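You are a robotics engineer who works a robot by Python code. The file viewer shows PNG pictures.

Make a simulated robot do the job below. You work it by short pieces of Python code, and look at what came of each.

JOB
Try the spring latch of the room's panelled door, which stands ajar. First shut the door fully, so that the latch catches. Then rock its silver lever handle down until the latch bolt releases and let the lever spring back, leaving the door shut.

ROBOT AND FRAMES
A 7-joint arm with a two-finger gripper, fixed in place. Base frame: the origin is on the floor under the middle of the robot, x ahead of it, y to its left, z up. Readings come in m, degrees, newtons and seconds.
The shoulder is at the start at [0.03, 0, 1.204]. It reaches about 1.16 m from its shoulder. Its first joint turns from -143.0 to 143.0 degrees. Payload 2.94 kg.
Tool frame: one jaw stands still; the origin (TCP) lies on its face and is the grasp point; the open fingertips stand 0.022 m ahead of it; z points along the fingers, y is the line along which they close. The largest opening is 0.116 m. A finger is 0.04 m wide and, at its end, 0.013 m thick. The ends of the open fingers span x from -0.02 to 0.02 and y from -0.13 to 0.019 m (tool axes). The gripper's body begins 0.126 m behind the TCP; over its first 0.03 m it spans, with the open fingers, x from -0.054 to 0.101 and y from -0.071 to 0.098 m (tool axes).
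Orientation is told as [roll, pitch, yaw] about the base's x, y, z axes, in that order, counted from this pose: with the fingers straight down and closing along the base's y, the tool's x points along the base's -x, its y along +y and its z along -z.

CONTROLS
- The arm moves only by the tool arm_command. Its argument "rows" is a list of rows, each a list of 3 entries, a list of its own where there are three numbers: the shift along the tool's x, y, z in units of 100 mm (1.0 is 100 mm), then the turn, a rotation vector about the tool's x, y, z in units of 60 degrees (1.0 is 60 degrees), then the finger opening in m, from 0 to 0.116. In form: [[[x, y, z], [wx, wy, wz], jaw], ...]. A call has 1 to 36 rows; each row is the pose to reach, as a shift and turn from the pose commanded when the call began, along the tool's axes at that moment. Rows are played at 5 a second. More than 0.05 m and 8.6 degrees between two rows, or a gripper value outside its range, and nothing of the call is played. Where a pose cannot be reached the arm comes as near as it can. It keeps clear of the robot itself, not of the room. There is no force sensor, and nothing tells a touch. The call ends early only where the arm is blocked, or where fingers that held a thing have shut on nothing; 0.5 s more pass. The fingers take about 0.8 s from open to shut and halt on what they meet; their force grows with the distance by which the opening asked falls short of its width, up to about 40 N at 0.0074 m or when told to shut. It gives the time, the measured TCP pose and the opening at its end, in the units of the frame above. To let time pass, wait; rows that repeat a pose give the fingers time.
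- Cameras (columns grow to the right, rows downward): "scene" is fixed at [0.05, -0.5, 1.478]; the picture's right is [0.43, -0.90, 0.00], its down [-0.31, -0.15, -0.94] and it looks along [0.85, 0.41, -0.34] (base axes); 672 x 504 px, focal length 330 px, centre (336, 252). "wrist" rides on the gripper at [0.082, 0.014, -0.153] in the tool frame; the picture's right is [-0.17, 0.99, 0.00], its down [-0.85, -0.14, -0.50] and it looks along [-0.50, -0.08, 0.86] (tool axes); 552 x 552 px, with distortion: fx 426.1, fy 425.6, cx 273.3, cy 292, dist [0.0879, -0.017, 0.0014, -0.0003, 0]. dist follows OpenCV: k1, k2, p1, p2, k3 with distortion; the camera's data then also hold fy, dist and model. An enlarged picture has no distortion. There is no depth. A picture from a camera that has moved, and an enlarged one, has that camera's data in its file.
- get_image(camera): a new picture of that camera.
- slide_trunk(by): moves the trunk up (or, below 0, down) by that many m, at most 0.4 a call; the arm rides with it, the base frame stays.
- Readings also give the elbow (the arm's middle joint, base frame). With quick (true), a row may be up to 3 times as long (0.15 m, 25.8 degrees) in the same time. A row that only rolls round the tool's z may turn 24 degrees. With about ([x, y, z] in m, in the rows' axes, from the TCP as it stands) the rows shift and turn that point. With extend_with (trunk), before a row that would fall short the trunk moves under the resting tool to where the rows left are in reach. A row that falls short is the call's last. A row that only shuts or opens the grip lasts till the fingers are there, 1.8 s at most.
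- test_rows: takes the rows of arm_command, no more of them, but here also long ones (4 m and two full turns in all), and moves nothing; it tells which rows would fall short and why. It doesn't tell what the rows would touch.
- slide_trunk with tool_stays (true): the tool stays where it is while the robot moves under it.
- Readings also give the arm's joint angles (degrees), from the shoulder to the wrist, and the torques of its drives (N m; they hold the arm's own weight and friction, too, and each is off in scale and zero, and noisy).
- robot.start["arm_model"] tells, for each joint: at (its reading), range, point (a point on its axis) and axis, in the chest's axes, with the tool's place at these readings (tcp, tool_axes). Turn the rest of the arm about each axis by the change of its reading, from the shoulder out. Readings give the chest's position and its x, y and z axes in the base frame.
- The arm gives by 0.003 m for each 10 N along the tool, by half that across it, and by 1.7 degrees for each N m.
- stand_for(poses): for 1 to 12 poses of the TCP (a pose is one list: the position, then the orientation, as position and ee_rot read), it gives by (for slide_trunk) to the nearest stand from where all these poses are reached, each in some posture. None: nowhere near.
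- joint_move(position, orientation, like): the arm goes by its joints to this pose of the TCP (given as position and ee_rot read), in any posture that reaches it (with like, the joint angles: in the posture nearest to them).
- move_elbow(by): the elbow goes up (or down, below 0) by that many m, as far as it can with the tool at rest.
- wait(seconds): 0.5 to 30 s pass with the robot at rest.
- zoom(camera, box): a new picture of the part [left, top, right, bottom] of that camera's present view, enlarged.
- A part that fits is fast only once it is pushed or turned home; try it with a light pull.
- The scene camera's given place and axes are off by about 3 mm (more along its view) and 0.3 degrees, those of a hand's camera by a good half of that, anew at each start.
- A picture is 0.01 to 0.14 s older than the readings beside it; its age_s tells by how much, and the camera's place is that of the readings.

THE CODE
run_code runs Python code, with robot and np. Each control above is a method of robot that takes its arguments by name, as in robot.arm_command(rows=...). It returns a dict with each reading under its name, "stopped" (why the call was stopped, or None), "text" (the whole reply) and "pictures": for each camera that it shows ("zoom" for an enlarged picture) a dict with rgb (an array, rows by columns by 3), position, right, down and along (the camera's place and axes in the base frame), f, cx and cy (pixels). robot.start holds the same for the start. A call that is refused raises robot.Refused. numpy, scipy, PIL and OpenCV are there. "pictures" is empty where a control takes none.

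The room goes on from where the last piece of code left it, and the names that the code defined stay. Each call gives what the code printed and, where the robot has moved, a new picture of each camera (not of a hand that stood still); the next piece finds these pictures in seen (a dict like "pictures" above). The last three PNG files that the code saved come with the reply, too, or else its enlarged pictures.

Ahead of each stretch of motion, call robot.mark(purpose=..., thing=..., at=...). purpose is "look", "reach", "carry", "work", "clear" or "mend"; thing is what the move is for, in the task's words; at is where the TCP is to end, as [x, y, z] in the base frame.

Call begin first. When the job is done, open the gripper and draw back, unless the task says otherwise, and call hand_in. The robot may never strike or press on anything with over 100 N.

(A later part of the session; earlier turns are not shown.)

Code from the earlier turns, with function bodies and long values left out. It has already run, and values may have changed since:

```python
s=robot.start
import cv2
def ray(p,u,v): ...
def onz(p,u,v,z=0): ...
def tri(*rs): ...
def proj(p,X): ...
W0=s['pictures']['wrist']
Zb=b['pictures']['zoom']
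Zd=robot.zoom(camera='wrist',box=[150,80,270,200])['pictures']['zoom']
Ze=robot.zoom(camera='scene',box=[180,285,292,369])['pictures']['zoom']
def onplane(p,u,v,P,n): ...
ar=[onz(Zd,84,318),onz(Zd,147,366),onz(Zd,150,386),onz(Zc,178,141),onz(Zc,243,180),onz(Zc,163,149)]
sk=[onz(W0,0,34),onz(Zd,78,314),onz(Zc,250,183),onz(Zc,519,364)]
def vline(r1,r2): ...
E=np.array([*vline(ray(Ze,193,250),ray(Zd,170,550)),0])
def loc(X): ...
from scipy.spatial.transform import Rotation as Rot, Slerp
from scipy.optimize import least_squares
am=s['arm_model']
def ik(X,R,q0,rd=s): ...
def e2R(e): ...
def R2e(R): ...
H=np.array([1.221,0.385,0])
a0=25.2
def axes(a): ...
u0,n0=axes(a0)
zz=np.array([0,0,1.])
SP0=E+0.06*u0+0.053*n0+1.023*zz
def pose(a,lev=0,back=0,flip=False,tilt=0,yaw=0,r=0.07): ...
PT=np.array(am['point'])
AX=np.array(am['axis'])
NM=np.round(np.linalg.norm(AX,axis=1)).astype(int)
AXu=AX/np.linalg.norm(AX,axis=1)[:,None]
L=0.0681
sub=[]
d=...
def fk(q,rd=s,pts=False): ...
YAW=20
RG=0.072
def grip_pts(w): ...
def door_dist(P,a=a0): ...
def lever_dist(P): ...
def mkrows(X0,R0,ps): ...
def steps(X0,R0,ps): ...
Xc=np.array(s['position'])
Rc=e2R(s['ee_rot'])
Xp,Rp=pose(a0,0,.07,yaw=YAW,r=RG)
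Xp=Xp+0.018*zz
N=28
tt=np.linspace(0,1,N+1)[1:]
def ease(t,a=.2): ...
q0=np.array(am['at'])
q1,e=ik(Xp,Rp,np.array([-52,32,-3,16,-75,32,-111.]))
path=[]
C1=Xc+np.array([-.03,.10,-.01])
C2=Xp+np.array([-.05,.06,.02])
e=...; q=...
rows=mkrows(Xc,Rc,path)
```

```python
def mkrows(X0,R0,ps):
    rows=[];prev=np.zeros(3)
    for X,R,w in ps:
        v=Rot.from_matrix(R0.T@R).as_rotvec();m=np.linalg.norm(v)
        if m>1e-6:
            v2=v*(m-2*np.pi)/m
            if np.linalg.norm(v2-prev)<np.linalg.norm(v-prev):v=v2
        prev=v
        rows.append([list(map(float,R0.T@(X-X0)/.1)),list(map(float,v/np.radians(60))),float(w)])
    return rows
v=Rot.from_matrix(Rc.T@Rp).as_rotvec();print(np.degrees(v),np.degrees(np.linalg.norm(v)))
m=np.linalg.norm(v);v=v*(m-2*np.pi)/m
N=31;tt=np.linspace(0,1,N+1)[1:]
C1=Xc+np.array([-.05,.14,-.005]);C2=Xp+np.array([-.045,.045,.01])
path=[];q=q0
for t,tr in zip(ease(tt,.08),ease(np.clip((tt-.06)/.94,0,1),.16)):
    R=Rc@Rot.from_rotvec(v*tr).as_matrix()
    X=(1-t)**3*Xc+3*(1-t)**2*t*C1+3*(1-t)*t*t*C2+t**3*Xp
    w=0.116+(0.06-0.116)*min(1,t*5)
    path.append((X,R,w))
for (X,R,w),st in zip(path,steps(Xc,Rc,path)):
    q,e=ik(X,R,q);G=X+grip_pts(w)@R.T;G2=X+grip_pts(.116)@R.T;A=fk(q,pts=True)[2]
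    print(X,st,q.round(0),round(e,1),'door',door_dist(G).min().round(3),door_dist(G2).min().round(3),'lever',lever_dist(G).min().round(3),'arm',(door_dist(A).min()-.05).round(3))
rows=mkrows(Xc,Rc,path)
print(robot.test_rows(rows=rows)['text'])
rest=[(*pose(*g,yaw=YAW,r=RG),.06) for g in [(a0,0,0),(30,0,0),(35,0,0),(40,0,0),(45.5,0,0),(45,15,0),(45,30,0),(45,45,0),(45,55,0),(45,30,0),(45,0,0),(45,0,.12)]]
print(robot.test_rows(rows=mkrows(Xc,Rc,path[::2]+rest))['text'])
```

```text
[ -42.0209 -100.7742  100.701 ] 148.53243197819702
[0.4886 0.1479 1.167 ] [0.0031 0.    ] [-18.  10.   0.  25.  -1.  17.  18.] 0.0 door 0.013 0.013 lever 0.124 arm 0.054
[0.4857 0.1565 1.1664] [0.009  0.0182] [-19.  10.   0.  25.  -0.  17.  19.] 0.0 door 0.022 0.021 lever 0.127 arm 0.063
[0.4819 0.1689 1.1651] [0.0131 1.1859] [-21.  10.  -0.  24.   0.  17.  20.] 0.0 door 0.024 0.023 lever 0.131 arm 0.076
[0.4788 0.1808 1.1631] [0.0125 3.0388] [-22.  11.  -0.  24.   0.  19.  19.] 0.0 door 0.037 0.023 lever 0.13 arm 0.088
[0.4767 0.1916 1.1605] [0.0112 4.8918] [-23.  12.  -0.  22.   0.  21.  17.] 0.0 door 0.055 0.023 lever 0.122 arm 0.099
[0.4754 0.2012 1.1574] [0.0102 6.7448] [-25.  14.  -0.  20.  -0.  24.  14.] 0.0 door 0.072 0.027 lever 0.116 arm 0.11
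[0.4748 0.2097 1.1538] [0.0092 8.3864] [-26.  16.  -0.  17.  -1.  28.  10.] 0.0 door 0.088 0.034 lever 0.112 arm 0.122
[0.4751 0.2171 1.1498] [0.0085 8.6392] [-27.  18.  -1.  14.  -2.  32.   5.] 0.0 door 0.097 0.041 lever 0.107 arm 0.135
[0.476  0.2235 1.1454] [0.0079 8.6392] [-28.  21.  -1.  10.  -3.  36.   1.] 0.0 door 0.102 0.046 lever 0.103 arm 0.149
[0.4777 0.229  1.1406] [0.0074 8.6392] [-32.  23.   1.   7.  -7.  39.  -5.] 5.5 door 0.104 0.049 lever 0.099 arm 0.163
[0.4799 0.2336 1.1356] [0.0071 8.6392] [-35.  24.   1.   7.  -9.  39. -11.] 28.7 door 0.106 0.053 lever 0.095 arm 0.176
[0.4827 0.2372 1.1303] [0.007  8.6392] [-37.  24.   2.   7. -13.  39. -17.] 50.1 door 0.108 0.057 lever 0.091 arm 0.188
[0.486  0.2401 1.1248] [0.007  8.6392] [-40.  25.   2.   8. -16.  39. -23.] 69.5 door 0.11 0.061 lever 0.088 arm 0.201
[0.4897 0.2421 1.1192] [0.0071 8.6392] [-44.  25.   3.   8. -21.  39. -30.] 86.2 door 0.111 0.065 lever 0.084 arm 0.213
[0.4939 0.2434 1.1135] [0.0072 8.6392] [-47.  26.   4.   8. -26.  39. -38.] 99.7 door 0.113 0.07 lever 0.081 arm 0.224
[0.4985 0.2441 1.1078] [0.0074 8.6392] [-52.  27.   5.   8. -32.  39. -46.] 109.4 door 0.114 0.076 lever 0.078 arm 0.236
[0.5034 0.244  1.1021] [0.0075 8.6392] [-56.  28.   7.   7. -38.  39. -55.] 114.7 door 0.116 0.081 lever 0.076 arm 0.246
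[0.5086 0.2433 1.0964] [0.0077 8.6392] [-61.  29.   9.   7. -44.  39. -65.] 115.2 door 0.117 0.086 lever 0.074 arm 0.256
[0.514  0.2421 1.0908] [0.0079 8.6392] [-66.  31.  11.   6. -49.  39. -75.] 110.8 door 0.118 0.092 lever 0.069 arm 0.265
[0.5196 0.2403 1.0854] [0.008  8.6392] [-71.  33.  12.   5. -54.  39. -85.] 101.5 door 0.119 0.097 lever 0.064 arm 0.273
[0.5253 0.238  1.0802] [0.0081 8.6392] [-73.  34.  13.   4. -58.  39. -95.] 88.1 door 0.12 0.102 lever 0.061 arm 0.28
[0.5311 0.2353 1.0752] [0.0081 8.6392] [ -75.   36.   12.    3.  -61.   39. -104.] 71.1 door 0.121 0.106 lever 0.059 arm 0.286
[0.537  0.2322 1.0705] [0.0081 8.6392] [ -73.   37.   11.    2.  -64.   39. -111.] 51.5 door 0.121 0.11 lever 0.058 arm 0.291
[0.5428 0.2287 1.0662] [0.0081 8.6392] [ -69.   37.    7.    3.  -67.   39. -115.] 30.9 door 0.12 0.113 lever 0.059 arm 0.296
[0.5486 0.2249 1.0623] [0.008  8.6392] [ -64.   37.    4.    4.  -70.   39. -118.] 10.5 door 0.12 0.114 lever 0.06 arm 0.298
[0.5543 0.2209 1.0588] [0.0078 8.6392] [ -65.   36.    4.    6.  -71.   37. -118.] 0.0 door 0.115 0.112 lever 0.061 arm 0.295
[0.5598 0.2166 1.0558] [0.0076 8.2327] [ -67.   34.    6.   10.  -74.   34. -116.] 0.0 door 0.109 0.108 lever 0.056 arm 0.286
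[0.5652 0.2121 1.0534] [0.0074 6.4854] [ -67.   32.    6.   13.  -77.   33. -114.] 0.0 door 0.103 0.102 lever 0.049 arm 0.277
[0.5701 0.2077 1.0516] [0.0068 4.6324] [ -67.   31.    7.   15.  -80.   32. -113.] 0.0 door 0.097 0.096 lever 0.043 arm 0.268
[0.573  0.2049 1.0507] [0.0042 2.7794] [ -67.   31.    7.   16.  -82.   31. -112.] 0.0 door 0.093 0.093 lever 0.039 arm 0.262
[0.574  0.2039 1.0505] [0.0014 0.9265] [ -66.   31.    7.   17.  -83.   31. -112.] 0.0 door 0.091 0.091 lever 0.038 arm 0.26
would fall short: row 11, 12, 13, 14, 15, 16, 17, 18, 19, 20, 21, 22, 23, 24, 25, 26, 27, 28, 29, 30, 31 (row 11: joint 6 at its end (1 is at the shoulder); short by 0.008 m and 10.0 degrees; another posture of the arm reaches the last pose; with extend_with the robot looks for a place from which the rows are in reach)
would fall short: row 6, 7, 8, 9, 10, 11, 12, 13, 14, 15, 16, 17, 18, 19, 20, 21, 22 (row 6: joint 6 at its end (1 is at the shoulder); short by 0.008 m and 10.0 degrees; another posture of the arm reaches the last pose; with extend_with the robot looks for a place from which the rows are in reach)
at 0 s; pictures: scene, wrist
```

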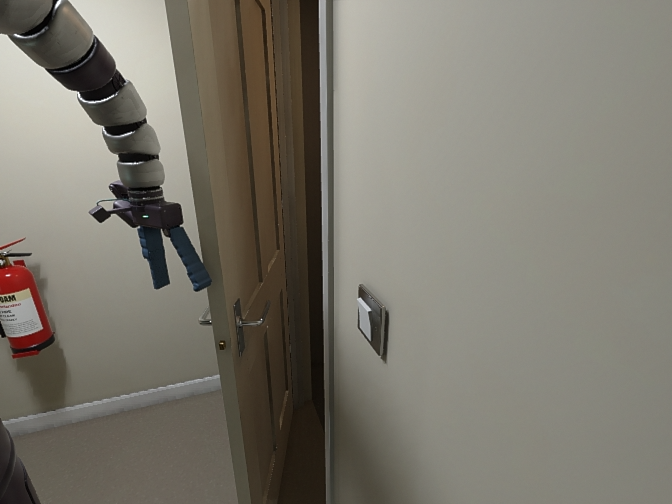

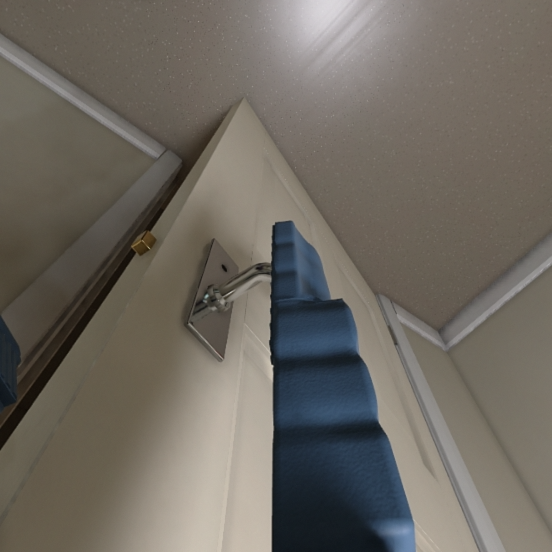

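```python
def build(Rf,N,C1,C2,delay=.06):
    tt=np.linspace(0,1,N+1)[1:]
    g=np.linspace(0,1,101);Rs=[Rf(x) for x in g]
    cum=np.r_[0,np.cumsum([Rot.from_matrix(Rs[i].T@Rs[i+1]).magnitude() for i in range(100)])]
    print('total turn',np.degrees(cum[-1]))
    path=[]
    for t,tr in zip(ease(tt,.08),ease(np.clip((tt-delay)/(1-delay),0,1),.16)):
        X=(1-t)**3*Xc+3*(1-t)**2*t*C1+3*(1-t)*t*t*C2+t**3*Xp
        path.append((X,Rf(np.interp(tr,cum/cum[-1],g)),0.116+(0.06-0.116)*min(1,t*5)))
    path[-1]=(Xp,Rp,.06)
    return path
def show(path):
    q=q0
    for (X,R,w),st in zip(path,steps(Xc,Rc,path)):
        q,e=ik(X,R,q);G=X+grip_pts(w)@R.T;G2=X+grip_pts(.116)@R.T;A=fk(q,pts=True)[2]
        print(X,st,q.round(0),round(e,1),'door',door_dist(G).min().round(3),door_dist(G2).min().round(3),'lever',lever_dist(G).min().round(3),'arm',(door_dist(A).min()-.05).round(3))
    print(robot.test_rows(rows=mkrows(Xc,Rc,path))['text'])
    print(robot.test_rows(rows=mkrows(Xc,Rc,path[1::2]+rest))['text'])
q1b,e=ik(Xp,Rp,np.array([-52,32,-3,16,105,-32,69.]))
pA=build(lambda t:fk(q0+(q1b-q0)*t)[1],26,C1,C2);show(pA)
sw=np.cross(Rc[:,2],Rp[:,2]);sw=sw/np.linalg.norm(sw)*np.arccos(Rc[:,2]@Rp[:,2])
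tw=Rot.from_matrix((Rot.from_rotvec(sw).as_matrix()@Rc).T@Rp).as_rotvec();print(np.degrees(tw))
tw2=tw-np.array([0,0,2*np.pi])
pB=build(lambda t:Rot.from_rotvec(sw*t).as_matrix()@Rc@Rot.from_rotvec(tw2*t).as_matrix(),36,C1,C2);show(pB)
```

```text
oor 0.015 0.015 lever 0.125 arm 0.056
[0.4842 0.161  1.166 ] [0.0125 0.1892] [-20.  10.   0.  25.   0.  17.  20.] 0.0 door 0.023 0.024 lever 0.128 arm 0.068
[0.48  0.176 1.164] [0.0156 1.8379] [-21.  10.  -0.  25.   1.  16.  21.] 0.0 door 0.034 0.029 lever 0.133 arm 0.08
[0.4771 0.1892 1.1612] [0.0139 3.7931] [-22.   9.   0.  27.   3.  14.  22.] 0.0 door 0.048 0.036 lever 0.122 arm 0.088
[0.4754 0.2008 1.1575] [0.0123 5.7481] [-22.   8.   1.  28.   5.  11.  24.] 0.0 door 0.053 0.048 lever 0.115 arm 0.093
[0.4748 0.2109 1.1532] [0.011  7.4287] [-22.   8.   2.  30.   7.   8.  25.] 0.0 door 0.063 0.062 lever 0.111 arm 0.099
[0.4753 0.2194 1.1483] [0.0099 7.645 ] [-22.   7.   4.  32.   9.   4.  26.] 0.0 door 0.074 0.074 lever 0.108 arm 0.108
[0.4768 0.2266 1.1428] [0.0091 7.6453] [-22.   7.   6.  34.  10.  -0.  27.] 0.0 door 0.085 0.085 lever 0.105 arm 0.117
[0.4792 0.2324 1.137 ] [0.0086 7.6454] [-23.   7.   8.  35.  10.  -5.  29.] 0.0 door 0.098 0.098 lever 0.103 arm 0.127
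[0.4824 0.237  1.1307] [0.0084 7.6454] [-23.   7.  10.  37.  10.  -9.  32.] 0.0 door 0.112 0.112 lever 0.101 arm 0.138
[0.4864 0.2404 1.1242] [0.0083 7.6455] [-26.   8.   0.  37.  -3. -11.  70.] 13.2 door 0.126 0.122 lever 0.1 arm 0.144
[0.491  0.2426 1.1175] [0.0084 7.6453] [-30.   9.  -1.  37.   5. -13.  74.] 24.4 door 0.139 0.132 lever 0.099 arm 0.154
[0.4962 0.2438 1.1107] [0.0086 7.6456] [-35.  10.  -3.  37.  15. -14.  80.] 30.9 door 0.147 0.14 lever 0.098 arm 0.169
[0.5019 0.2441 1.1038] [0.0089 7.6454] [-41.  12.  -6.  37.  27. -16.  89.] 30.9 door 0.154 0.148 lever 0.097 arm 0.187
[0.508  0.2434 1.097 ] [0.0091 7.6452] [-47.  14.  -9.  37.  38. -18. 100.] 23.2 door 0.156 0.154 lever 0.096 arm 0.202
[0.5144 0.2419 1.0904] [0.0094 7.6449] [-51.  16. -12.  37.  48. -19. 109.] 8.4 door 0.152 0.152 lever 0.094 arm 0.21
[0.5211 0.2397 1.084 ] [0.0095 7.6446] [-53.  17. -11.  36.  57. -19. 108.] 0.0 door 0.145 0.145 lever 0.093 arm 0.218
[0.528  0.2368 1.0779] [0.0096 7.6445] [-54.  19. -10.  34.  68. -20. 103.] 0.0 door 0.137 0.137 lever 0.09 arm 0.228
[0.5349 0.2333 1.0721] [0.0097 7.6441] [-55.  20.  -8.  32.  78. -21.  97.] 0.0 door 0.13 0.13 lever 0.081 arm 0.238
[0.5419 0.2293 1.0669] [0.0096 7.6438] [-56.  22.  -6.  29.  86. -22.  91.] 0.0 door 0.123 0.123 lever 0.073 arm 0.247
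[0.5488 0.2248 1.0621] [0.0095 7.6434] [-56.  24.  -5.  27.  93. -24.  86.] 0.0 door 0.116 0.116 lever 0.065 arm 0.254
[0.5556 0.2199 1.0581] [0.0093 7.6429] [-57.  26.  -4.  24.  98. -27.  80.] 0.0 door 0.11 0.11 lever 0.058 arm 0.261
[0.5621 0.2147 1.0547] [0.009 6.833] [-57.  28.  -3.  21. 101. -29.  76.] 0.0 door 0.103 0.103 lever 0.05 arm 0.264
[0.5684 0.2093 1.0521] [0.0086 4.8874] [-56.  29.  -2.  19. 102. -30.  72.] 0.0 door 0.097 0.097 lever 0.044 arm 0.263
[0.5726 0.2053 1.0508] [0.006  2.9327] [-56.  30.  -2.  17. 103. -31.  70.] 0.0 door 0.093 0.093 lever 0.039 arm 0.26
[0.574  0.2039 1.0505] [0.002  0.9776] [-56.  30.  -1.  17. 103. -32.  70.] 0.0 door 0.091 0.091 lever 0.038 arm 0.26
would fall short: row 11, 12, 13, 14, 15, 16, 17, 18, 19, 20, 21, 22, 23, 24, 25, 26 (row 11: joint 4 at its end (1 is at the shoulder); short by 0.01 m and 9.0 degrees; another posture of the arm reaches the last pose; with extend_with the robot looks for a place from which the rows are in reach)
would fall short: row 6, 7, 8, 9, 10, 11, 12, 13, 14, 15, 16, 17, 18, 19, 20, 21 (row 6: joint 4 at its end (1 is at the shoulder); short by 0.018 m and 17.0 degrees; another posture of the arm reaches the last pose; with extend_with the robot looks for a place from which the rows are in reach)
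[ -0.      -0.     134.8705]
total turn 242.47684853361787
[0.4888 0.1472 1.167 ] [0.0023 0.    ] [-18.  10.   0.  25.  -1.  17.  18.] 0.0 door 0.013 0.013 lever 0.124 arm 0.053
[0.4866 0.1536 1.1667] [0.0068 0.    ] [-19.  10.   0.  25.  -0.  17.  19.] 0.0 door 0.019 0.019 lever 0.126 arm 0.06
[0.4834 0.1636 1.1658] [0.0106 0.5558] [-20.  10.  -0.  25.  -0.  17.  20.] 0.0 door 0.023 0.023 lever 0.129 arm 0.071
[0.4804 0.1744 1.1643] [0.0113 2.1111] [-22.  10.  -0.  25.  -0.  17.  20.] 0.0 door 0.027 0.021 lever 0.133 arm 0.085
[0.4781 0.1842 1.1624] [0.0103 3.6866] [-23.  10.  -1.  25.  -1.  16.  19.] 0.0 door 0.04 0.016 lever 0.127 arm 0.1
[0.4764 0.1932 1.16  ] [0.0095 5.2619] [-25.  10.  -1.  25.  -2.  16.  17.] 0.0 door 0.056 0.019 lever 0.121 arm 0.115
[0.4753 0.2014 1.1573] [0.0087 6.8371] [-27.  10.  -2.  25.  -4.  15.  15.] 0.0 door 0.072 0.025 lever 0.119 arm 0.131
[0.4749 0.2088 1.1542] [0.008  8.2695] [-29.  10.  -3.  26.  -6.  15.  12.] 0.0 door 0.088 0.033 lever 0.12 arm 0.148
[0.475  0.2153 1.1508] [0.0074 8.5294] [-32.  10.  -4.  26.  -9.  15.   9.] 0.0 door 0.092 0.038 lever 0.122 arm 0.164
[0.4756 0.2212 1.1471] [0.0069 8.5294] [-34.  11.  -5.  26. -11.  14.   6.] 0.0 door 0.097 0.045 lever 0.125 arm 0.18
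[0.4767 0.2262 1.1432] [0.0065 8.5294] [-35.  11.  -6.  26. -14.  14.   4.] 0.0 door 0.102 0.053 lever 0.125 arm 0.194
[0.4783 0.2306 1.139 ] [0.0063 8.5294] [-37.  11.  -7.  26. -17.  14.   1.] 0.0 door 0.108 0.064 lever 0.127 arm 0.207
[0.4804 0.2343 1.1346] [0.0061 8.5294] [-39.  12.  -8.  26. -19.  14.  -2.] 0.0 door 0.114 0.076 lever 0.13 arm 0.219
[0.4828 0.2374 1.13  ] [0.006  8.5294] [-40.  13.  -9.  26. -22.  15.  -5.] 0.0 door 0.122 0.089 lever 0.132 arm 0.23
[0.4857 0.2399 1.1253] [0.006  8.5294] [-41.  13.  -9.  25. -25.  15.  -9.] 0.0 door 0.129 0.104 lever 0.134 arm 0.24
[0.4889 0.2418 1.1205] [0.0061 8.5294] [-42.  14. -10.  25. -27.  15. -12.] 0.0 door 0.138 0.119 lever 0.131 arm 0.249
[0.4924 0.2431 1.1156] [0.0062 8.5294] [-43.  15. -11.  25. -30.  16. -16.] 0.0 door 0.146 0.134 lever 0.128 arm 0.257
[0.4962 0.2438 1.1107] [0.0063 8.5294] [-44.  15. -11.  24. -33.  17. -20.] 0.0 door 0.153 0.149 lever 0.124 arm 0.265
[0.5002 0.2441 1.1057] [0.0064 8.5294] [-44.  16. -12.  24. -35.  17. -24.] 0.0 door 0.156 0.156 lever 0.119 arm 0.271
[0.5045 0.2439 1.1008] [0.0065 8.5294] [-45.  17. -12.  24. -38.  18. -29.] 0.0 door 0.152 0.152 lever 0.114 arm 0.276
[0.509  0.2432 1.0959] [0.0067 8.5294] [-45.  18. -13.  23. -40.  19. -33.] 0.0 door 0.148 0.148 lever 0.11 arm 0.28
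[0.5137 0.2422 1.0911] [0.0068 8.5294] [-45.  19. -13.  23. -43.  20. -38.] 0.0 door 0.145 0.145 lever 0.107 arm 0.284
[0.5185 0.2407 1.0864] [0.0069 8.5294] [-45.  20. -13.  22. -45.  21. -44.] 0.0 door 0.141 0.141 lever 0.103 arm 0.286
[0.5234 0.2388 1.0819] [0.0069 8.5294] [-46.  21. -13.  22. -47.  22. -49.] 0.0 door 0.138 0.138 lever 0.096 arm 0.288
[0.5283 0.2366 1.0775] [0.007  8.5294] [-46.  22. -14.  21. -50.  23. -55.] 0.0 door 0.135 0.135 lever 0.089 arm 0.289
[0.5334 0.2341 1.0734] [0.007  8.5294] [-45.  23. -13.  21. -52.  24. -61.] 0.0 door 0.133 0.133 lever 0.082 arm 0.289
[0.5384 0.2314 1.0694] [0.007  8.5294] [-45.  24. -13.  20. -55.  25. -67.] 0.0 door 0.13 0.13 lever 0.076 arm 0.288
[0.5435 0.2283 1.0658] [0.0069 8.5294] [-45.  25. -13.  20. -57.  27. -74.] 0.0 door 0.124 0.124 lever 0.071 arm 0.287
[0.5484 0.225  1.0624] [0.0069 8.5294] [-45.  26. -13.  19. -59.  28. -80.] 0.0 door 0.118 0.118 lever 0.066 arm 0.284
[0.5534 0.2216 1.0593] [0.0067 8.5294] [-45.  27. -12.  19. -62.  29. -87.] 0.0 door 0.113 0.113 lever 0.06 arm 0.281
[0.5582 0.2179 1.0567] [0.0066 8.3941] [-45.  28. -12.  18. -65.  30. -94.] 0.0 door 0.108 0.108 lever 0.054 arm 0.277
[0.5628 0.2141 1.0544] [0.0064 7.0891] [ -45.   29.  -12.   17.  -67.   31. -100.] 0.0 door 0.103 0.103 lever 0.049 arm 0.273
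[0.5674 0.2102 1.0525] [0.0063 5.5139] [ -45.   30.  -11.   17.  -69.   32. -105.] 0.0 door 0.098 0.098 lever 0.044 arm 0.268
[0.5711 0.2067 1.0512] [0.0053 3.9386] [ -44.   30.  -11.   17.  -70.   32. -108.] 0.0 door 0.094 0.094 lever 0.04 arm 0.263
[0.5733 0.2046 1.0507] [0.0031 2.3632] [ -44.   30.  -11.   17.  -71.   33. -110.] 0.0 door 0.092 0.092 lever 0.038 arm 0.26
[0.574  0.2039 1.0505] [0.001  0.7877] [ -44.   31.  -11.   16.  -72.   33. -111.] 0.0 door 0.091 0.091 lever 0.038 arm 0.26
every row is in reach
every row is in reach
at 0 s; pictures: scene, wrist
```

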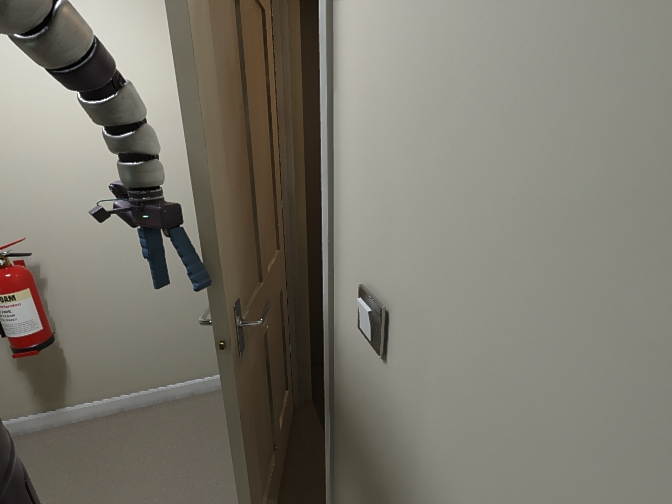

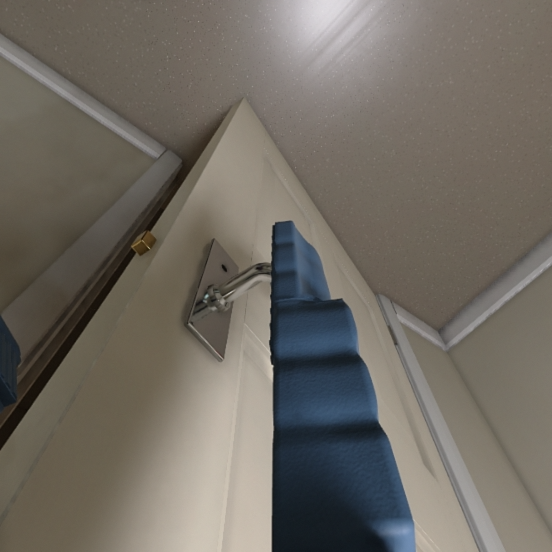

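```python
def buildJ(N,lead):
    g=np.linspace(0,1,201)
    def qq(t):
        q=q0+(q1b-q0)*t
        q[0]=q0[0]+(q1b[0]-q0[0])*(1-(1-t)**lead)
        return q
    F=[fk(qq(t)) for t in g]
    cum=np.r_[0,np.cumsum([np.hypot(Rot.from_matrix(F[i][1].T@F[i+1][1]).magnitude()/np.radians(8.6),np.linalg.norm(F[i][0]-F[i+1][0])/.05) for i in range(200)])]
    print(cum[-1])
    ts=np.interp(ease(np.linspace(0,1,N+1)[1:],.15),cum/cum[-1],g)
    p=[(fk(qq(t))[0]+(1-t)*(Xc-F[0][0]),fk(qq(t))[1],0.116+(0.06-0.116)*min(1,(k+1)/5)) for k,t in enumerate(ts)]
    p[-1]=(Xp,Rp,.06);return p
pC=buildJ(25,1.3);show(pC)
```

```text
23.32444253251955
[0.4924 0.1501 1.1657] [0.006  0.8303] [-18.  10.   0.  25.  -0.  17.  18.] 0.0 door 0.013 0.013 lever 0.122 arm 0.054
[0.5006 0.1653 1.1618] [0.0178 2.2056] [-19.  10.   1.  25.   1.  16.  19.] 0.0 door 0.011 0.01 lever 0.121 arm 0.06
[0.5143 0.1906 1.1558] [0.0294 3.7364] [-20.  11.   1.  25.   2.  15.  21.] 0.0 door 0.032 0.009 lever 0.102 arm 0.071
[0.5332 0.2253 1.1486] [0.0402 5.3263] [-22.  11.   1.  24.   5.  13.  23.] 0.0 door 0.049 0.036 lever 0.086 arm 0.084
[0.5536 0.2619 1.1421] [0.0424 5.9755] [-24.  12.   1.  24.   8.  11.  26.] 0.0 door 0.068 0.065 lever 0.093 arm 0.099
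[0.5739 0.2972 1.1367] [0.0411 6.2434] [-26.  13.   2.  24.  10.   9.  29.] 0.0 door 0.088 0.088 lever 0.103 arm 0.113
[0.5943 0.3306 1.1322] [0.0394 6.5596] [-28.  14.   2.  23.  13.   7.  32.] 0.0 door 0.108 0.108 lever 0.117 arm 0.128
[0.6147 0.3614 1.1283] [0.0372 6.9279] [-30.  15.   2.  23.  16.   5.  36.] 0.0 door 0.129 0.129 lever 0.135 arm 0.145
[0.635  0.3888 1.1247] [0.0343 7.3513] [-32.  16.   1.  23.  20.   3.  40.] 0.0 door 0.15 0.15 lever 0.157 arm 0.162
[0.6548 0.4118 1.1209] [0.0306 7.8199] [-33.  17.  -1.  22.  24.   1.  45.] 0.0 door 0.171 0.171 lever 0.179 arm 0.181
[0.6736 0.429  1.1164] [0.0259 8.305 ] [-32.  18.  -4.  22.  34.  -2.  48.] 0.0 door 0.193 0.193 lever 0.195 arm 0.204
[0.6904 0.4391 1.1108] [0.0204 8.7448] [-33.  19.  -5.  21.  47.  -4.  44.] 0.0 door 0.213 0.213 lever 0.195 arm 0.223
[0.7038 0.441  1.1039] [0.0153 9.0448] [-36.  20.  -5.  21.  54.  -7.  45.] 0.0 door 0.226 0.226 lever 0.195 arm 0.24
[0.7127 0.4345 1.0956] [0.0137 9.1193] [-38.  21.  -4.  20.  60. -10.  47.] 0.0 door 0.237 0.237 lever 0.194 arm 0.254
[0.716  0.4204 1.0866] [0.0171 8.9536] [-41.  23.  -4.  20.  66. -13.  50.] 0.0 door 0.228 0.228 lever 0.192 arm 0.265
[0.7136 0.4002 1.0774] [0.0223 8.6174] [-44.  24.  -3.  19.  71. -16.  52.] 0.0 door 0.208 0.208 lever 0.19 arm 0.27
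[0.7057 0.3758 1.0689] [0.027  8.2101] [-46.  25.  -3.  19.  76. -18.  55.] 0.0 door 0.187 0.187 lever 0.176 arm 0.273
[0.6929 0.3488 1.0614] [0.0308 7.8087] [-48.  26.  -3.  19.  80. -21.  58.] 0.0 door 0.167 0.167 lever 0.152 arm 0.274
[0.6758 0.3203 1.0555] [0.0337 7.4532] [-50.  27.  -2.  18.  85. -23.  60.] 0.0 door 0.148 0.148 lever 0.12 arm 0.273
[0.6551 0.2914 1.0513] [0.0358 7.1593] [-52.  28.  -2.  18.  89. -25.  63.] 0.0 door 0.131 0.131 lever 0.087 arm 0.272
[0.6313 0.2627 1.049 ] [0.0373 6.93  ] [-54.  29.  -1.  18.  93. -27.  65.] 0.0 door 0.116 0.116 lever 0.061 arm 0.269
[0.6071 0.2368 1.0486] [0.0354 6.261 ] [-56.  29.  -1.  17.  97. -29.  67.] 0.0 door 0.105 0.105 lever 0.049 arm 0.266
[0.5888 0.2186 1.0493] [0.0259 4.4523] [-57.  30.  -0.  17. 100. -30.  68.] 0.0 door 0.097 0.097 lever 0.042 arm 0.263
[0.5776 0.2076 1.0502] [0.0156 2.6577] [-58.  30.  -0.  17. 101. -31.  69.] 0.0 door 0.093 0.093 lever 0.039 arm 0.26
[0.574  0.2039 1.0505] [0.0052 0.8852] [-58.  30.   0.  17. 102. -31.  69.] 0.0 door 0.091 0.091 lever 0.038 arm 0.26
every row is in reach
every row is in reach
at 0 s; pictures: scene, wrist
```

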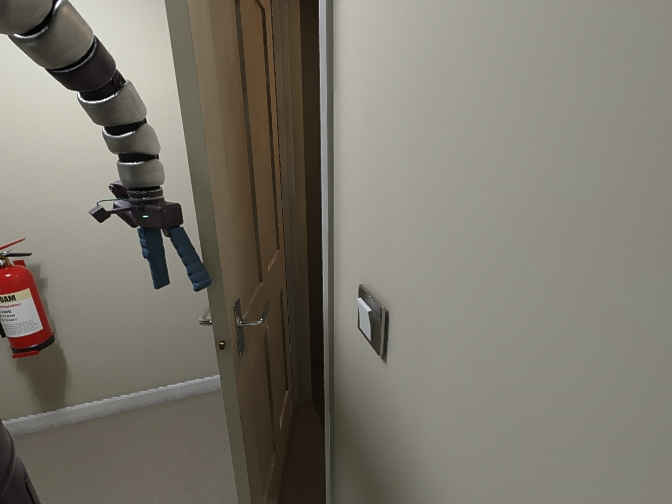

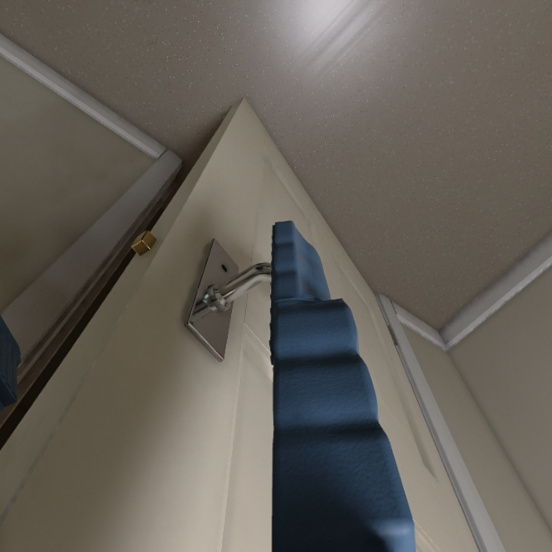

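```python
log=[]
def go(ps,**kw):
    global Xc,Rc,r
    r=robot.arm_command(rows=mkrows(Xc,Rc,ps),**kw)
    Xc,Rc=ps[-1][0].copy(),ps[-1][1].copy()
    print(r['text']);Xm=np.array(r['position']);Rm=e2R(r['ee_rot'])
    print('stopped',r['stopped'],'err mm',(Xm-Xc)*1000,'deg',np.degrees(Rot.from_matrix(Rm@Rc.T).as_rotvec()))
    log.append((Xc.copy(),Rc.copy(),r));return r
robot.mark(purpose='reach',thing='silver lever handle',at=[float(x) for x in pose(a0,yaw=YAW,r=RG)[0]])
go(pB)
print(fk(r['joint angles'],r)[0])
```

```text
t: 8.3
position: [0.5741, 0.2037, 1.0518]
ee_rot: [90.1, -0.1, -134.7]
width: 0.061
joint angles: [-37.5, 30.5, -15.7, 16.3, -68.5, 33.3, -111.4]
joint torques: [0.43, -17.91, -0.12, -0.68, -0.98, 1.19, 0.08]
elbow: [0.2829, 0.3721, 1.2639]
joints allow a turn about the tool's z of: [290.0, -60.0]
trunk travel left (down, up): [-0.382, 0.108]
chest position: [0.0018, 0.0018, 1.2879]
chest axes: [[1.0, 0.0, -0.0015], [0.0, 1.0, -0.0018], [0.0015, 0.0018, 1.0]]
stopped None err mm [ 0.1139 -0.2219  1.3   ] deg [-0.1414 -0.0006  0.1001]
[0.5716 0.2031 1.0532]
at 8 s; pictures: scene, wrist
```

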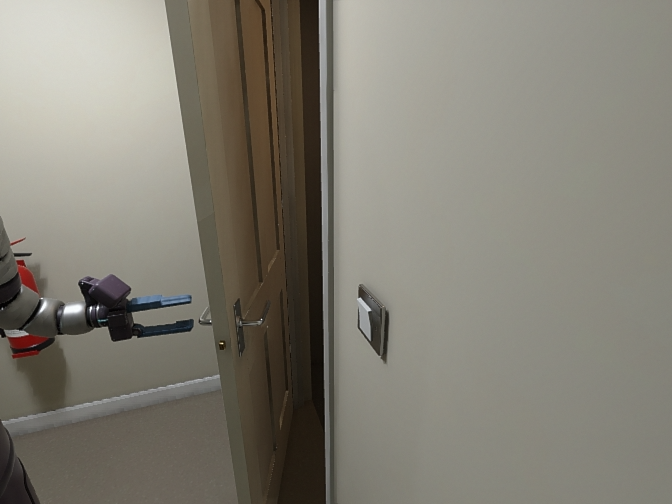

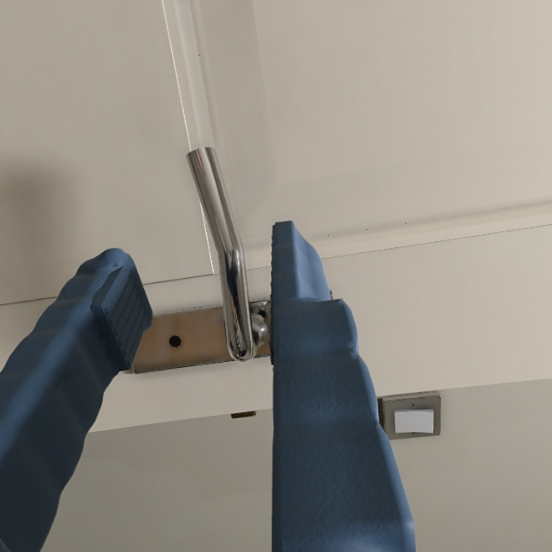

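```python
W1=seen['wrist'];S1=seen['scene']
Zf=robot.zoom(camera='wrist',box=[90,130,390,430])['pictures']['zoom']
Zg=robot.zoom(camera='scene',box=[140,275,252,359])['pictures']['zoom']
for t in (0,.05,.072,.108):print(t,proj(Zf,SP0+t*u0))
print('edge',proj(Zf,E+zz*1.0),proj(Zf,E+zz*.93))
print('tcp in scene',proj(Zg,r['position']),[proj(Zg,np.array(r['position'])+Rc@np.array([x,0,.022])) for x in (-.02,.02)])
```

```text
0 [282.4227 403.1673]
0.05 [254.9904 245.9681]
0.072 [242.2942 173.2129]
0.108 [220.6274  49.0523]
edge [266.6568 513.8588] [ 95.7995 534.8802]
tcp in scene [253.3003 171.1564] [array([304.5736, 183.9179]), array([309.3808, 143.0907])]
at 8 s; pictures: 035_zoom.png, 036_zoom.png
```

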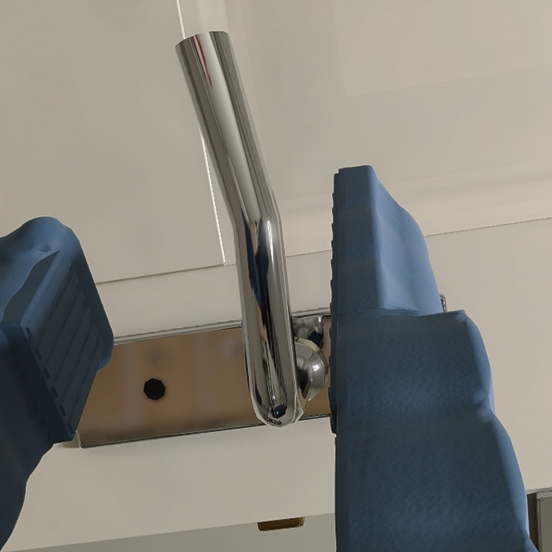

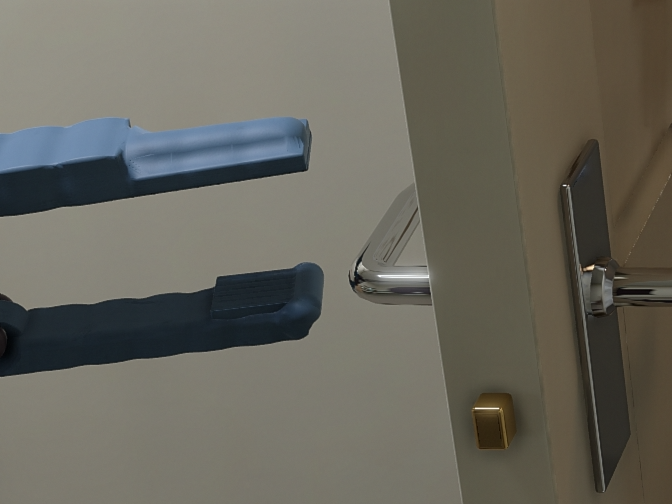

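```python
for nm,(p1,p2) in dict(key=((313,215),(154,389)),pl_bl=((285,133),(80,447)),pl_tr=((310,468),(444,296)),bolt=((83,162),(281,529))).items():
    X,e=tri(ray(Zb,*p1),ray(Zf,*p2));print(nm,X,loc(X),np.round(e,4))
print('edge',vline(ray(Zf,200,525),ray(Zd,170,550)),vline(ray(Zf,200,525),ray(Zb,100,232)),vline(ray(Zf,200,525),ray(Ze,193,250)))
print('elbow',[ (loc(x[0]),x[1]) for x in [tri(ray(Zf,276,400),ray(Zb,418,226))]])
for nn in (0.05,0.054,0.058):
    print(nn)
    for nm,uv in dict(tipL=(175,43),tipR=(229,33),bendL=(232,218),bendR=(280,211),baseL=(247,370),baseR=(296,368),end=(279,427)).items():
        print('  ',nm,loc(onplane(Zf,*uv,E+nn*n0,n0)))
# door direction from horizontal mouldings in the first wrist picture
for p,(a1,a2) in [(W0,((245,98),(376,294))),(Zb,((213,368),(310,468))),(Zb,((369,368),(440,452)))]:
    n=np.cross(ray(p,*a1)[1],ray(p,*a2)[1]);d=np.cross(n,zz);print(np.degrees(np.arctan(d[1]/d[0])))
```

```text
key [0.5759 0.0833 0.9683] [0.0585 0.0088 0.9683] [0.0003 0.0003]
pl_bl [0.5591 0.0736 0.9346] [0.0391 0.0072 0.9346] [0.0005 0.0005]
pl_tr [0.594  0.0899 1.0797] [0.0777 0.0071 1.0797] [0.0001 0.0001]
bolt [0.5251 0.0296 1.0034] [-0.0104 -0.0181  1.0034] [0.0053 0.0053]
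edge [0.5257 0.0515] [0.5257 0.0516] [0.5257 0.0492]
elbow [(array([0.0606, 0.0519, 1.0208]), [0.00040980662195750966, 0.0004098066219574198])]
0.05
   tipL [0.1723 0.05   1.0094]
   tipR [0.1725 0.05   1.0258]
   bendL [0.1192 0.05   1.017 ]
   bendR [0.1191 0.05   1.0319]
   baseL [0.0714 0.05   1.0132]
   baseR [0.0699 0.05   1.0287]
   end [0.0514 0.05   1.0201]
0.054
   tipL [0.1716 0.054  1.0104]
   tipR [0.1718 0.054  1.0264]
   bendL [0.1194 0.054  1.0178]
   bendR [0.1193 0.054  1.0324]
   baseL [0.0724 0.054  1.014 ]
   baseR [0.0709 0.054  1.0293]
   end [0.0528 0.054  1.0208]
0.058
   tipL [0.171  0.058  1.0113]
   tipR [0.1711 0.058  1.027 ]
   bendL [0.1196 0.058  1.0186]
   bendR [0.1195 0.058  1.033 ]
   baseL [0.0734 0.058  1.0149]
   baseR [0.0719 0.058  1.0299]
   end [0.0541 0.058  1.0216]
25.379971096018597
25.54234953803194
24.075836988440354
at 8 s; pictures: none, as the robot has not moved
```

```python
SP0=E+0.059*u0+0.0535*n0+1.021*zz
H=np.array([1.226,0.384,0]);RG=0.082
def pose(a,lev=0,back=0,up=0):
    Rd=Rot.from_rotvec(zz*np.radians(a-a0)).as_matrix();u,n=axes(a)
    sp=H+Rd@(SP0-H);R=np.array([u,zz,-n]).T
    R=Rot.from_rotvec(n*np.radians(6.5)).as_matrix()@Rot.from_rotvec(zz*np.radians(YAW)).as_matrix()@R
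    Rl=Rot.from_rotvec(n*np.radians(lev)).as_matrix()
    return sp+Rl@(RG*u+0.001*zz+(0.0075+up)*R[:,1]-back*R[:,2]),Rl@R
Xg,Rg=pose(a0);print(Xg)
sl=Slerp([0,1],Rot.from_matrix([Rc,Rg]))
Cc=Xg+0.016*zz-0.008*Rg[:,2]
ps=[((1-t)**2*Xc+2*t*(1-t)*Cc+t*t*Xg,sl(min(1,t*1.25)).as_matrix(),0.06-0.02*t**4) for t in ease(np.linspace(0,1,9)[1:],.3)]
ps+=[(Xg,Rg,0.0)]
robot.mark(purpose='reach',thing='silver lever handle',at=[float(x) for x in Xg])
go(ps)
Zh=robot.zoom(camera='wrist',box=[130,170,430,470])['pictures']['zoom']
Zi=robot.zoom(camera='scene',box=[170,280,282,364])['pictures']['zoom']
```

```text
[0.6324 0.1592 1.0295]
t: 10.7
position: [0.6322, 0.1579, 1.029]
ee_rot: [87.5, -7.1, -134.8]
width: 0.015
joint angles: [-33.0, 31.0, -12.6, 16.2, -77.3, 31.3, -118.5]
joint torques: [-0.81, -30.24, -2.18, -6.84, -2.14, 8.42, 1.22]
elbow: [0.336, 0.3341, 1.2538]
joints allow a turn about the tool's z of: [300.0, -50.0]
trunk travel left (down, up): [-0.382, 0.108]
chest position: [0.0028, 0.0037, 1.2881]
chest axes: [[1.0, -0.0001, -0.0024], [0.0001, 1.0, -0.0018], [0.0024, 0.0018, 1.0]]
stopped None err mm [-0.1548 -1.3434 -0.4518] deg [-0.518   0.8887 -0.1499]
at 11 s; pictures: scene, wrist, 038_zoom.png, 039_zoom.png
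```

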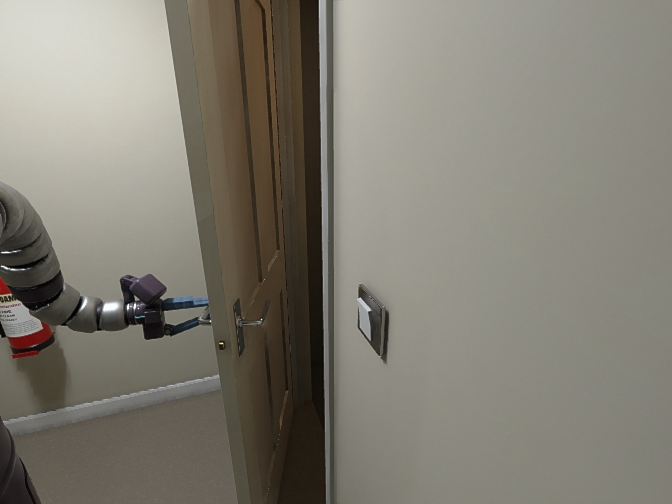

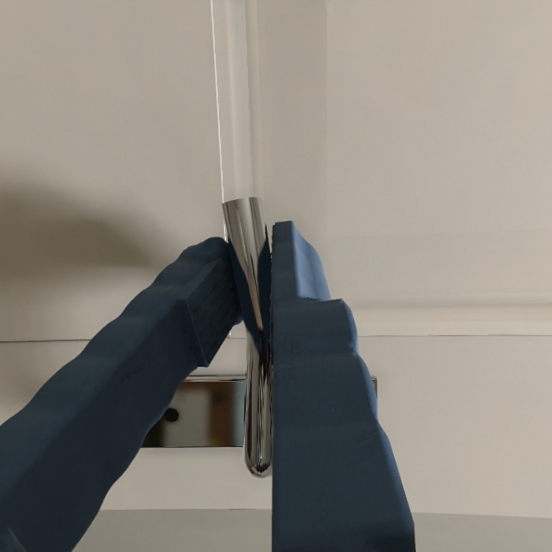

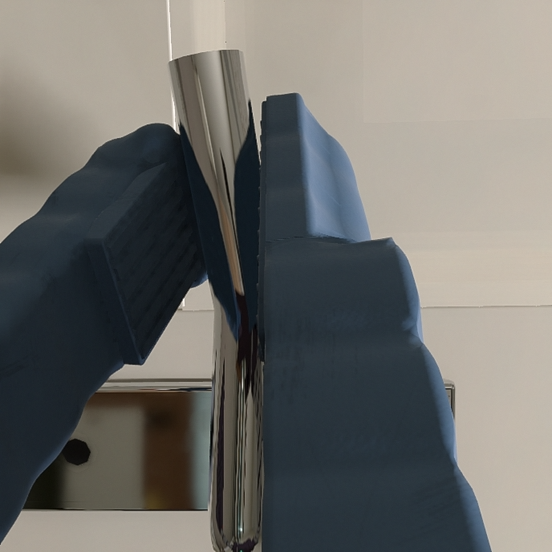

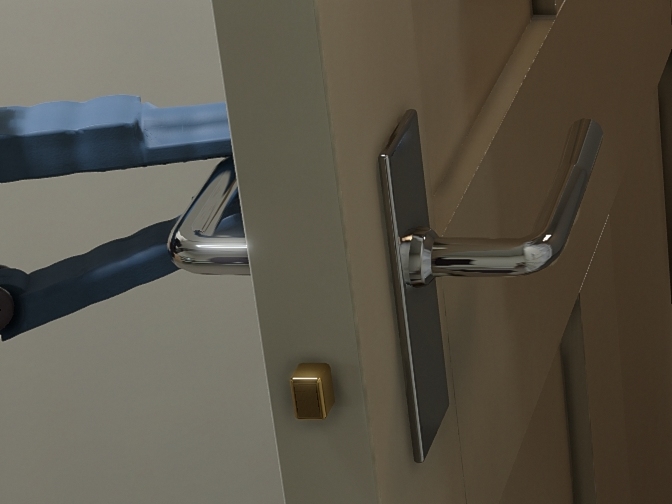

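```python
W2=seen['wrist']
inc=np.array([.4,.9,1.4,1.8,1.9,1.9,1.9,1.9,1.8,1.5,1.2,.9,.7,.6,.5,.4,.25,.15])
aa=a0+np.cumsum(inc);print(aa[-1])
ps=[(*pose(a,up=.001),0.0) for a in aa]
t_=robot.test_rows(rows=mkrows(Xc,Rc,ps+[(*pose(aa[-1],l),0.) for l in (15,30,45,55)]))['text'];print(t_)
if 'every row' in t_:
    robot.mark(purpose='work',thing='panelled door',at=[float(x) for x in ps[-1][0]])
    go(ps)
    Zj=robot.zoom(camera='scene',box=[240,270,352,354])['pictures']['zoom']
    Zk=robot.zoom(camera='wrist',box=[80,352,280,552])['pictures']['zoom']
```

```text
45.3
every row is in reach
t: 14.7
position: [0.7416, -0.0297, 1.0294]
ee_rot: [87.2, -7.7, -114.6]
width: 0.0104
joint angles: [0.4, 28.4, -18.2, 24.2, -119.3, 28.8, -93.7]
joint torques: [4.73, -53.92, 5.23, -22.53, 1.35, 16.43, 1.05]
elbow: [0.4236, 0.1351, 1.2664]
joints allow a turn about the tool's z of: [270.0, -80.0]
trunk travel left (down, up): [-0.382, 0.108]
chest position: [0.003, 0.0014, 1.2874]
chest axes: [[1.0, 0.0002, -0.0025], [-0.0002, 1.0, -0.0012], [0.0025, 0.0012, 1.0]]
stopped None err mm [-4.2306  1.2991 -1.0454] deg [-1.2142  1.1762 -0.0874]
at 15 s; pictures: scene, wrist, 043_zoom.png, 044_zoom.png
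```

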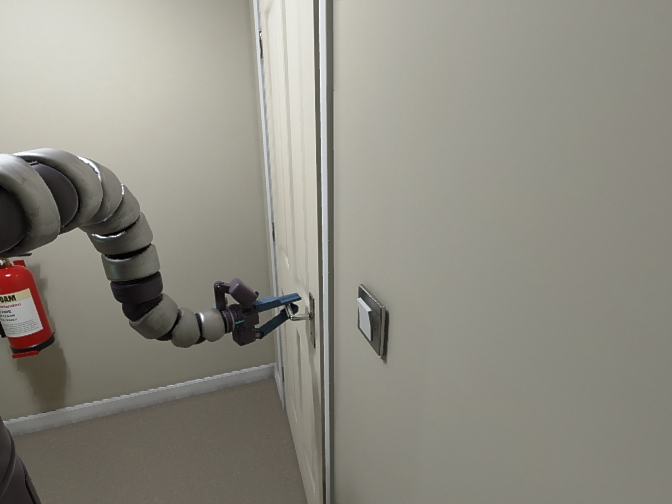

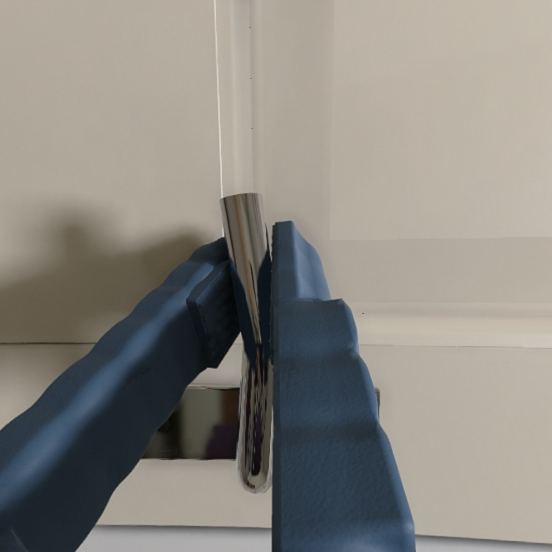

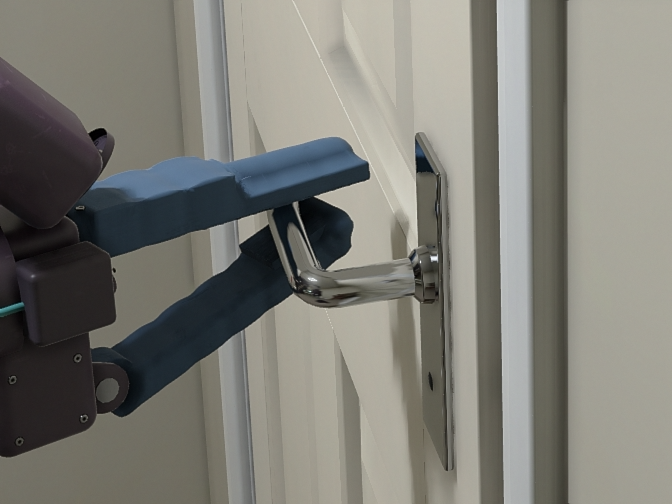

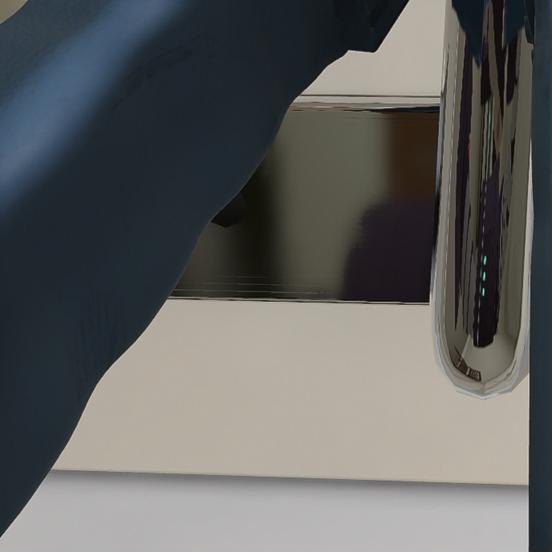

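```python
W3=seen['wrist']
def Rz(a):return Rot.from_rotvec(zz*np.radians(a)).as_matrix()
def door_pt(P,a):return H+Rz(a-a0)@(P-H)
def door_angle(p,u,v,P=E):
    o,d=ray(p,u,v);nn=np.cross(d,zz);nn/=np.linalg.norm(nn)
    return least_squares(lambda a:[(door_pt(P,a[0])-o)@nn*1000],[40]).x[0]
print('door angle',door_angle(Zj,473,250),'start',door_angle(Ze,193,250),'arch edge',door_angle(Zj,500,250))
uw,nw=axes(44.9)
print([round(float((x-H)@nw),4) for x in ar],[round(float((x-H)@nw),4) for x in sk])
def jac(q,rd):
    X,R=fk(q,rd);J=np.zeros((6,7))
    for i in range(7):
        qq=np.array(q,float);qq[i]+=.01;x,rr=fk(qq,rd)
        J[:3,i]=(x-X)/np.radians(.01);J[3:,i]=Rot.from_matrix(rr@R.T).as_rotvec()/np.radians(.01)
    return J
def gbasis(q,rd):
    def U(q):
        X,R,P=fk(q,rd,True);return 9.81*np.array([P[1:8,2].sum(),P[8:,2].sum(),(X-0.14*R[:,2])[2]])
    B=np.zeros((7,3))
    for i in range(7):
        qq=np.array(q,float);qq[i]+=.01;B[i]=(U(qq)-U(q))/np.radians(.01)
    return B
from scipy.optimize import nnls
free=[s,log[0][2]]
B=np.vstack([gbasis(x['joint angles'],x) for x in free]);T=np.concatenate([x['joint torques'] for x in free])
mm=nnls(B,T)[0];print(mm,(B@mm-T).round(2))
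def wrench(rd):
    J=jac(rd['joint angles'],rd);t=np.array(rd['joint torques'])-gbasis(rd['joint angles'],rd)@mm
    w=1/NM
    f=np.linalg.lstsq(J.T*w[:,None],t*w,rcond=None)[0];return f,(J.T@f-t).round(1)
for l in log:
    f,res=wrench(l[2]);print(f.round(1),'u,n',(f[:3]@uw).round(1),(f[:3]@nw).round(1),res)
Zl=robot.zoom(camera='scene',box=[270,400,382,484])['pictures']['zoom']
```

```text
door angle 43.907898699866436 start 25.200000000000006 arch edge 44.75584122319207
[0.0114, 0.0084, -0.0018, 0.0086, 0.0111, -0.0007] [0.0111, 0.0114, 0.012, 0.0125]
[0.4291 0.0419 0.3135] [-0.24  3.69  0.77 -1.78 -0.14 -0.34 -0.11 -0.42 -1.76  0.09 -1.76  0.69
  0.46 -0.08]
[ 1.5 -1.7 -1.5 -0.3 -0.4  0.8] u,n -0.1 -2.3 [-0.  -0.   0.1  0.  -0.  -0.   0. ]
[-0.9 -0.5  3.9 -0.2 -2.   1.1] u,n -1.0 0.3 [-0.2 -0.1  0.5  0.2 -0.1 -0.2  0. ]
[ 9.1 -6.8 11.   0.6 -1.3  0.1] u,n 1.6 -11.3 [-0.2 -0.   0.8  0.4 -0.2  0.2  0.1]
at 15 s; pictures: 046_zoom.png
```

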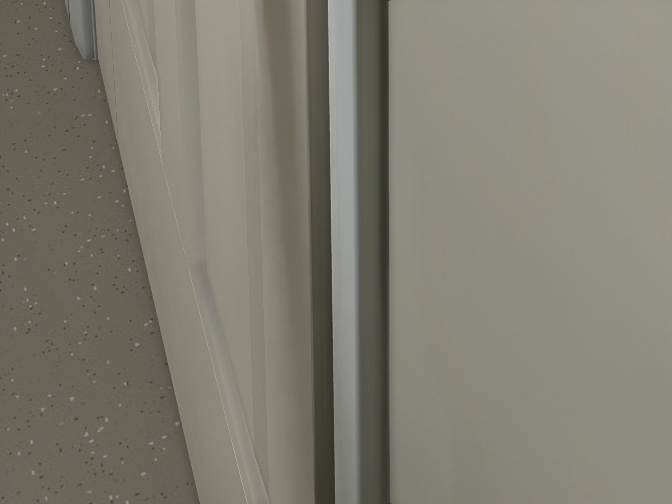

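```python
ps=[(*pose(a,up=up),0.0) for a,up in [(45.5,.0003),(45.8,-.0003),(46.1,-.001),(46.3,-.001),(46.4,-.001)]]
robot.mark(purpose='work',thing='panelled door',at=[float(x) for x in ps[-1][0]])
go(ps)
f,res=wrench(r);print(f.round(1),'u,n',(f[:3]@uw).round(1),(f[:3]@nw).round(1))
Zm=robot.zoom(camera='scene',box=[240,270,352,354])['pictures']['zoom']
Zn=robot.zoom(camera='wrist',box=[80,352,280,552])['pictures']['zoom']
```

```text
t: 15.8
position: [0.7503, -0.036, 1.0297]
ee_rot: [87.3, -7.7, -113.6]
width: 0.006
joint angles: [2.8, 28.5, -18.3, 24.1, -122.6, 28.9, -94.1]
joint torques: [6.72, -47.71, 7.76, -20.49, 1.9, 12.85, 0.95]
elbow: [0.4268, 0.1199, 1.2634]
joints allow a turn about the tool's z of: [270.0, -80.0]
trunk travel left (down, up): [-0.382, 0.108]
chest position: [0.0031, 0.0017, 1.2872]
chest axes: [[1.0, 0.0001, -0.0019], [-0.0001, 1.0, -0.0013], [0.0019, 0.0013, 1.0]]
stopped None err mm [-3.4299  4.3046  1.2418] deg [-1.2752  1.0628 -0.1753]
[11.8 -9.7  6.2  0.5 -1.4  0.1] u,n 1.6 -15.2
at 16 s; pictures: scene, wrist, 048_zoom.png, 049_zoom.png
```

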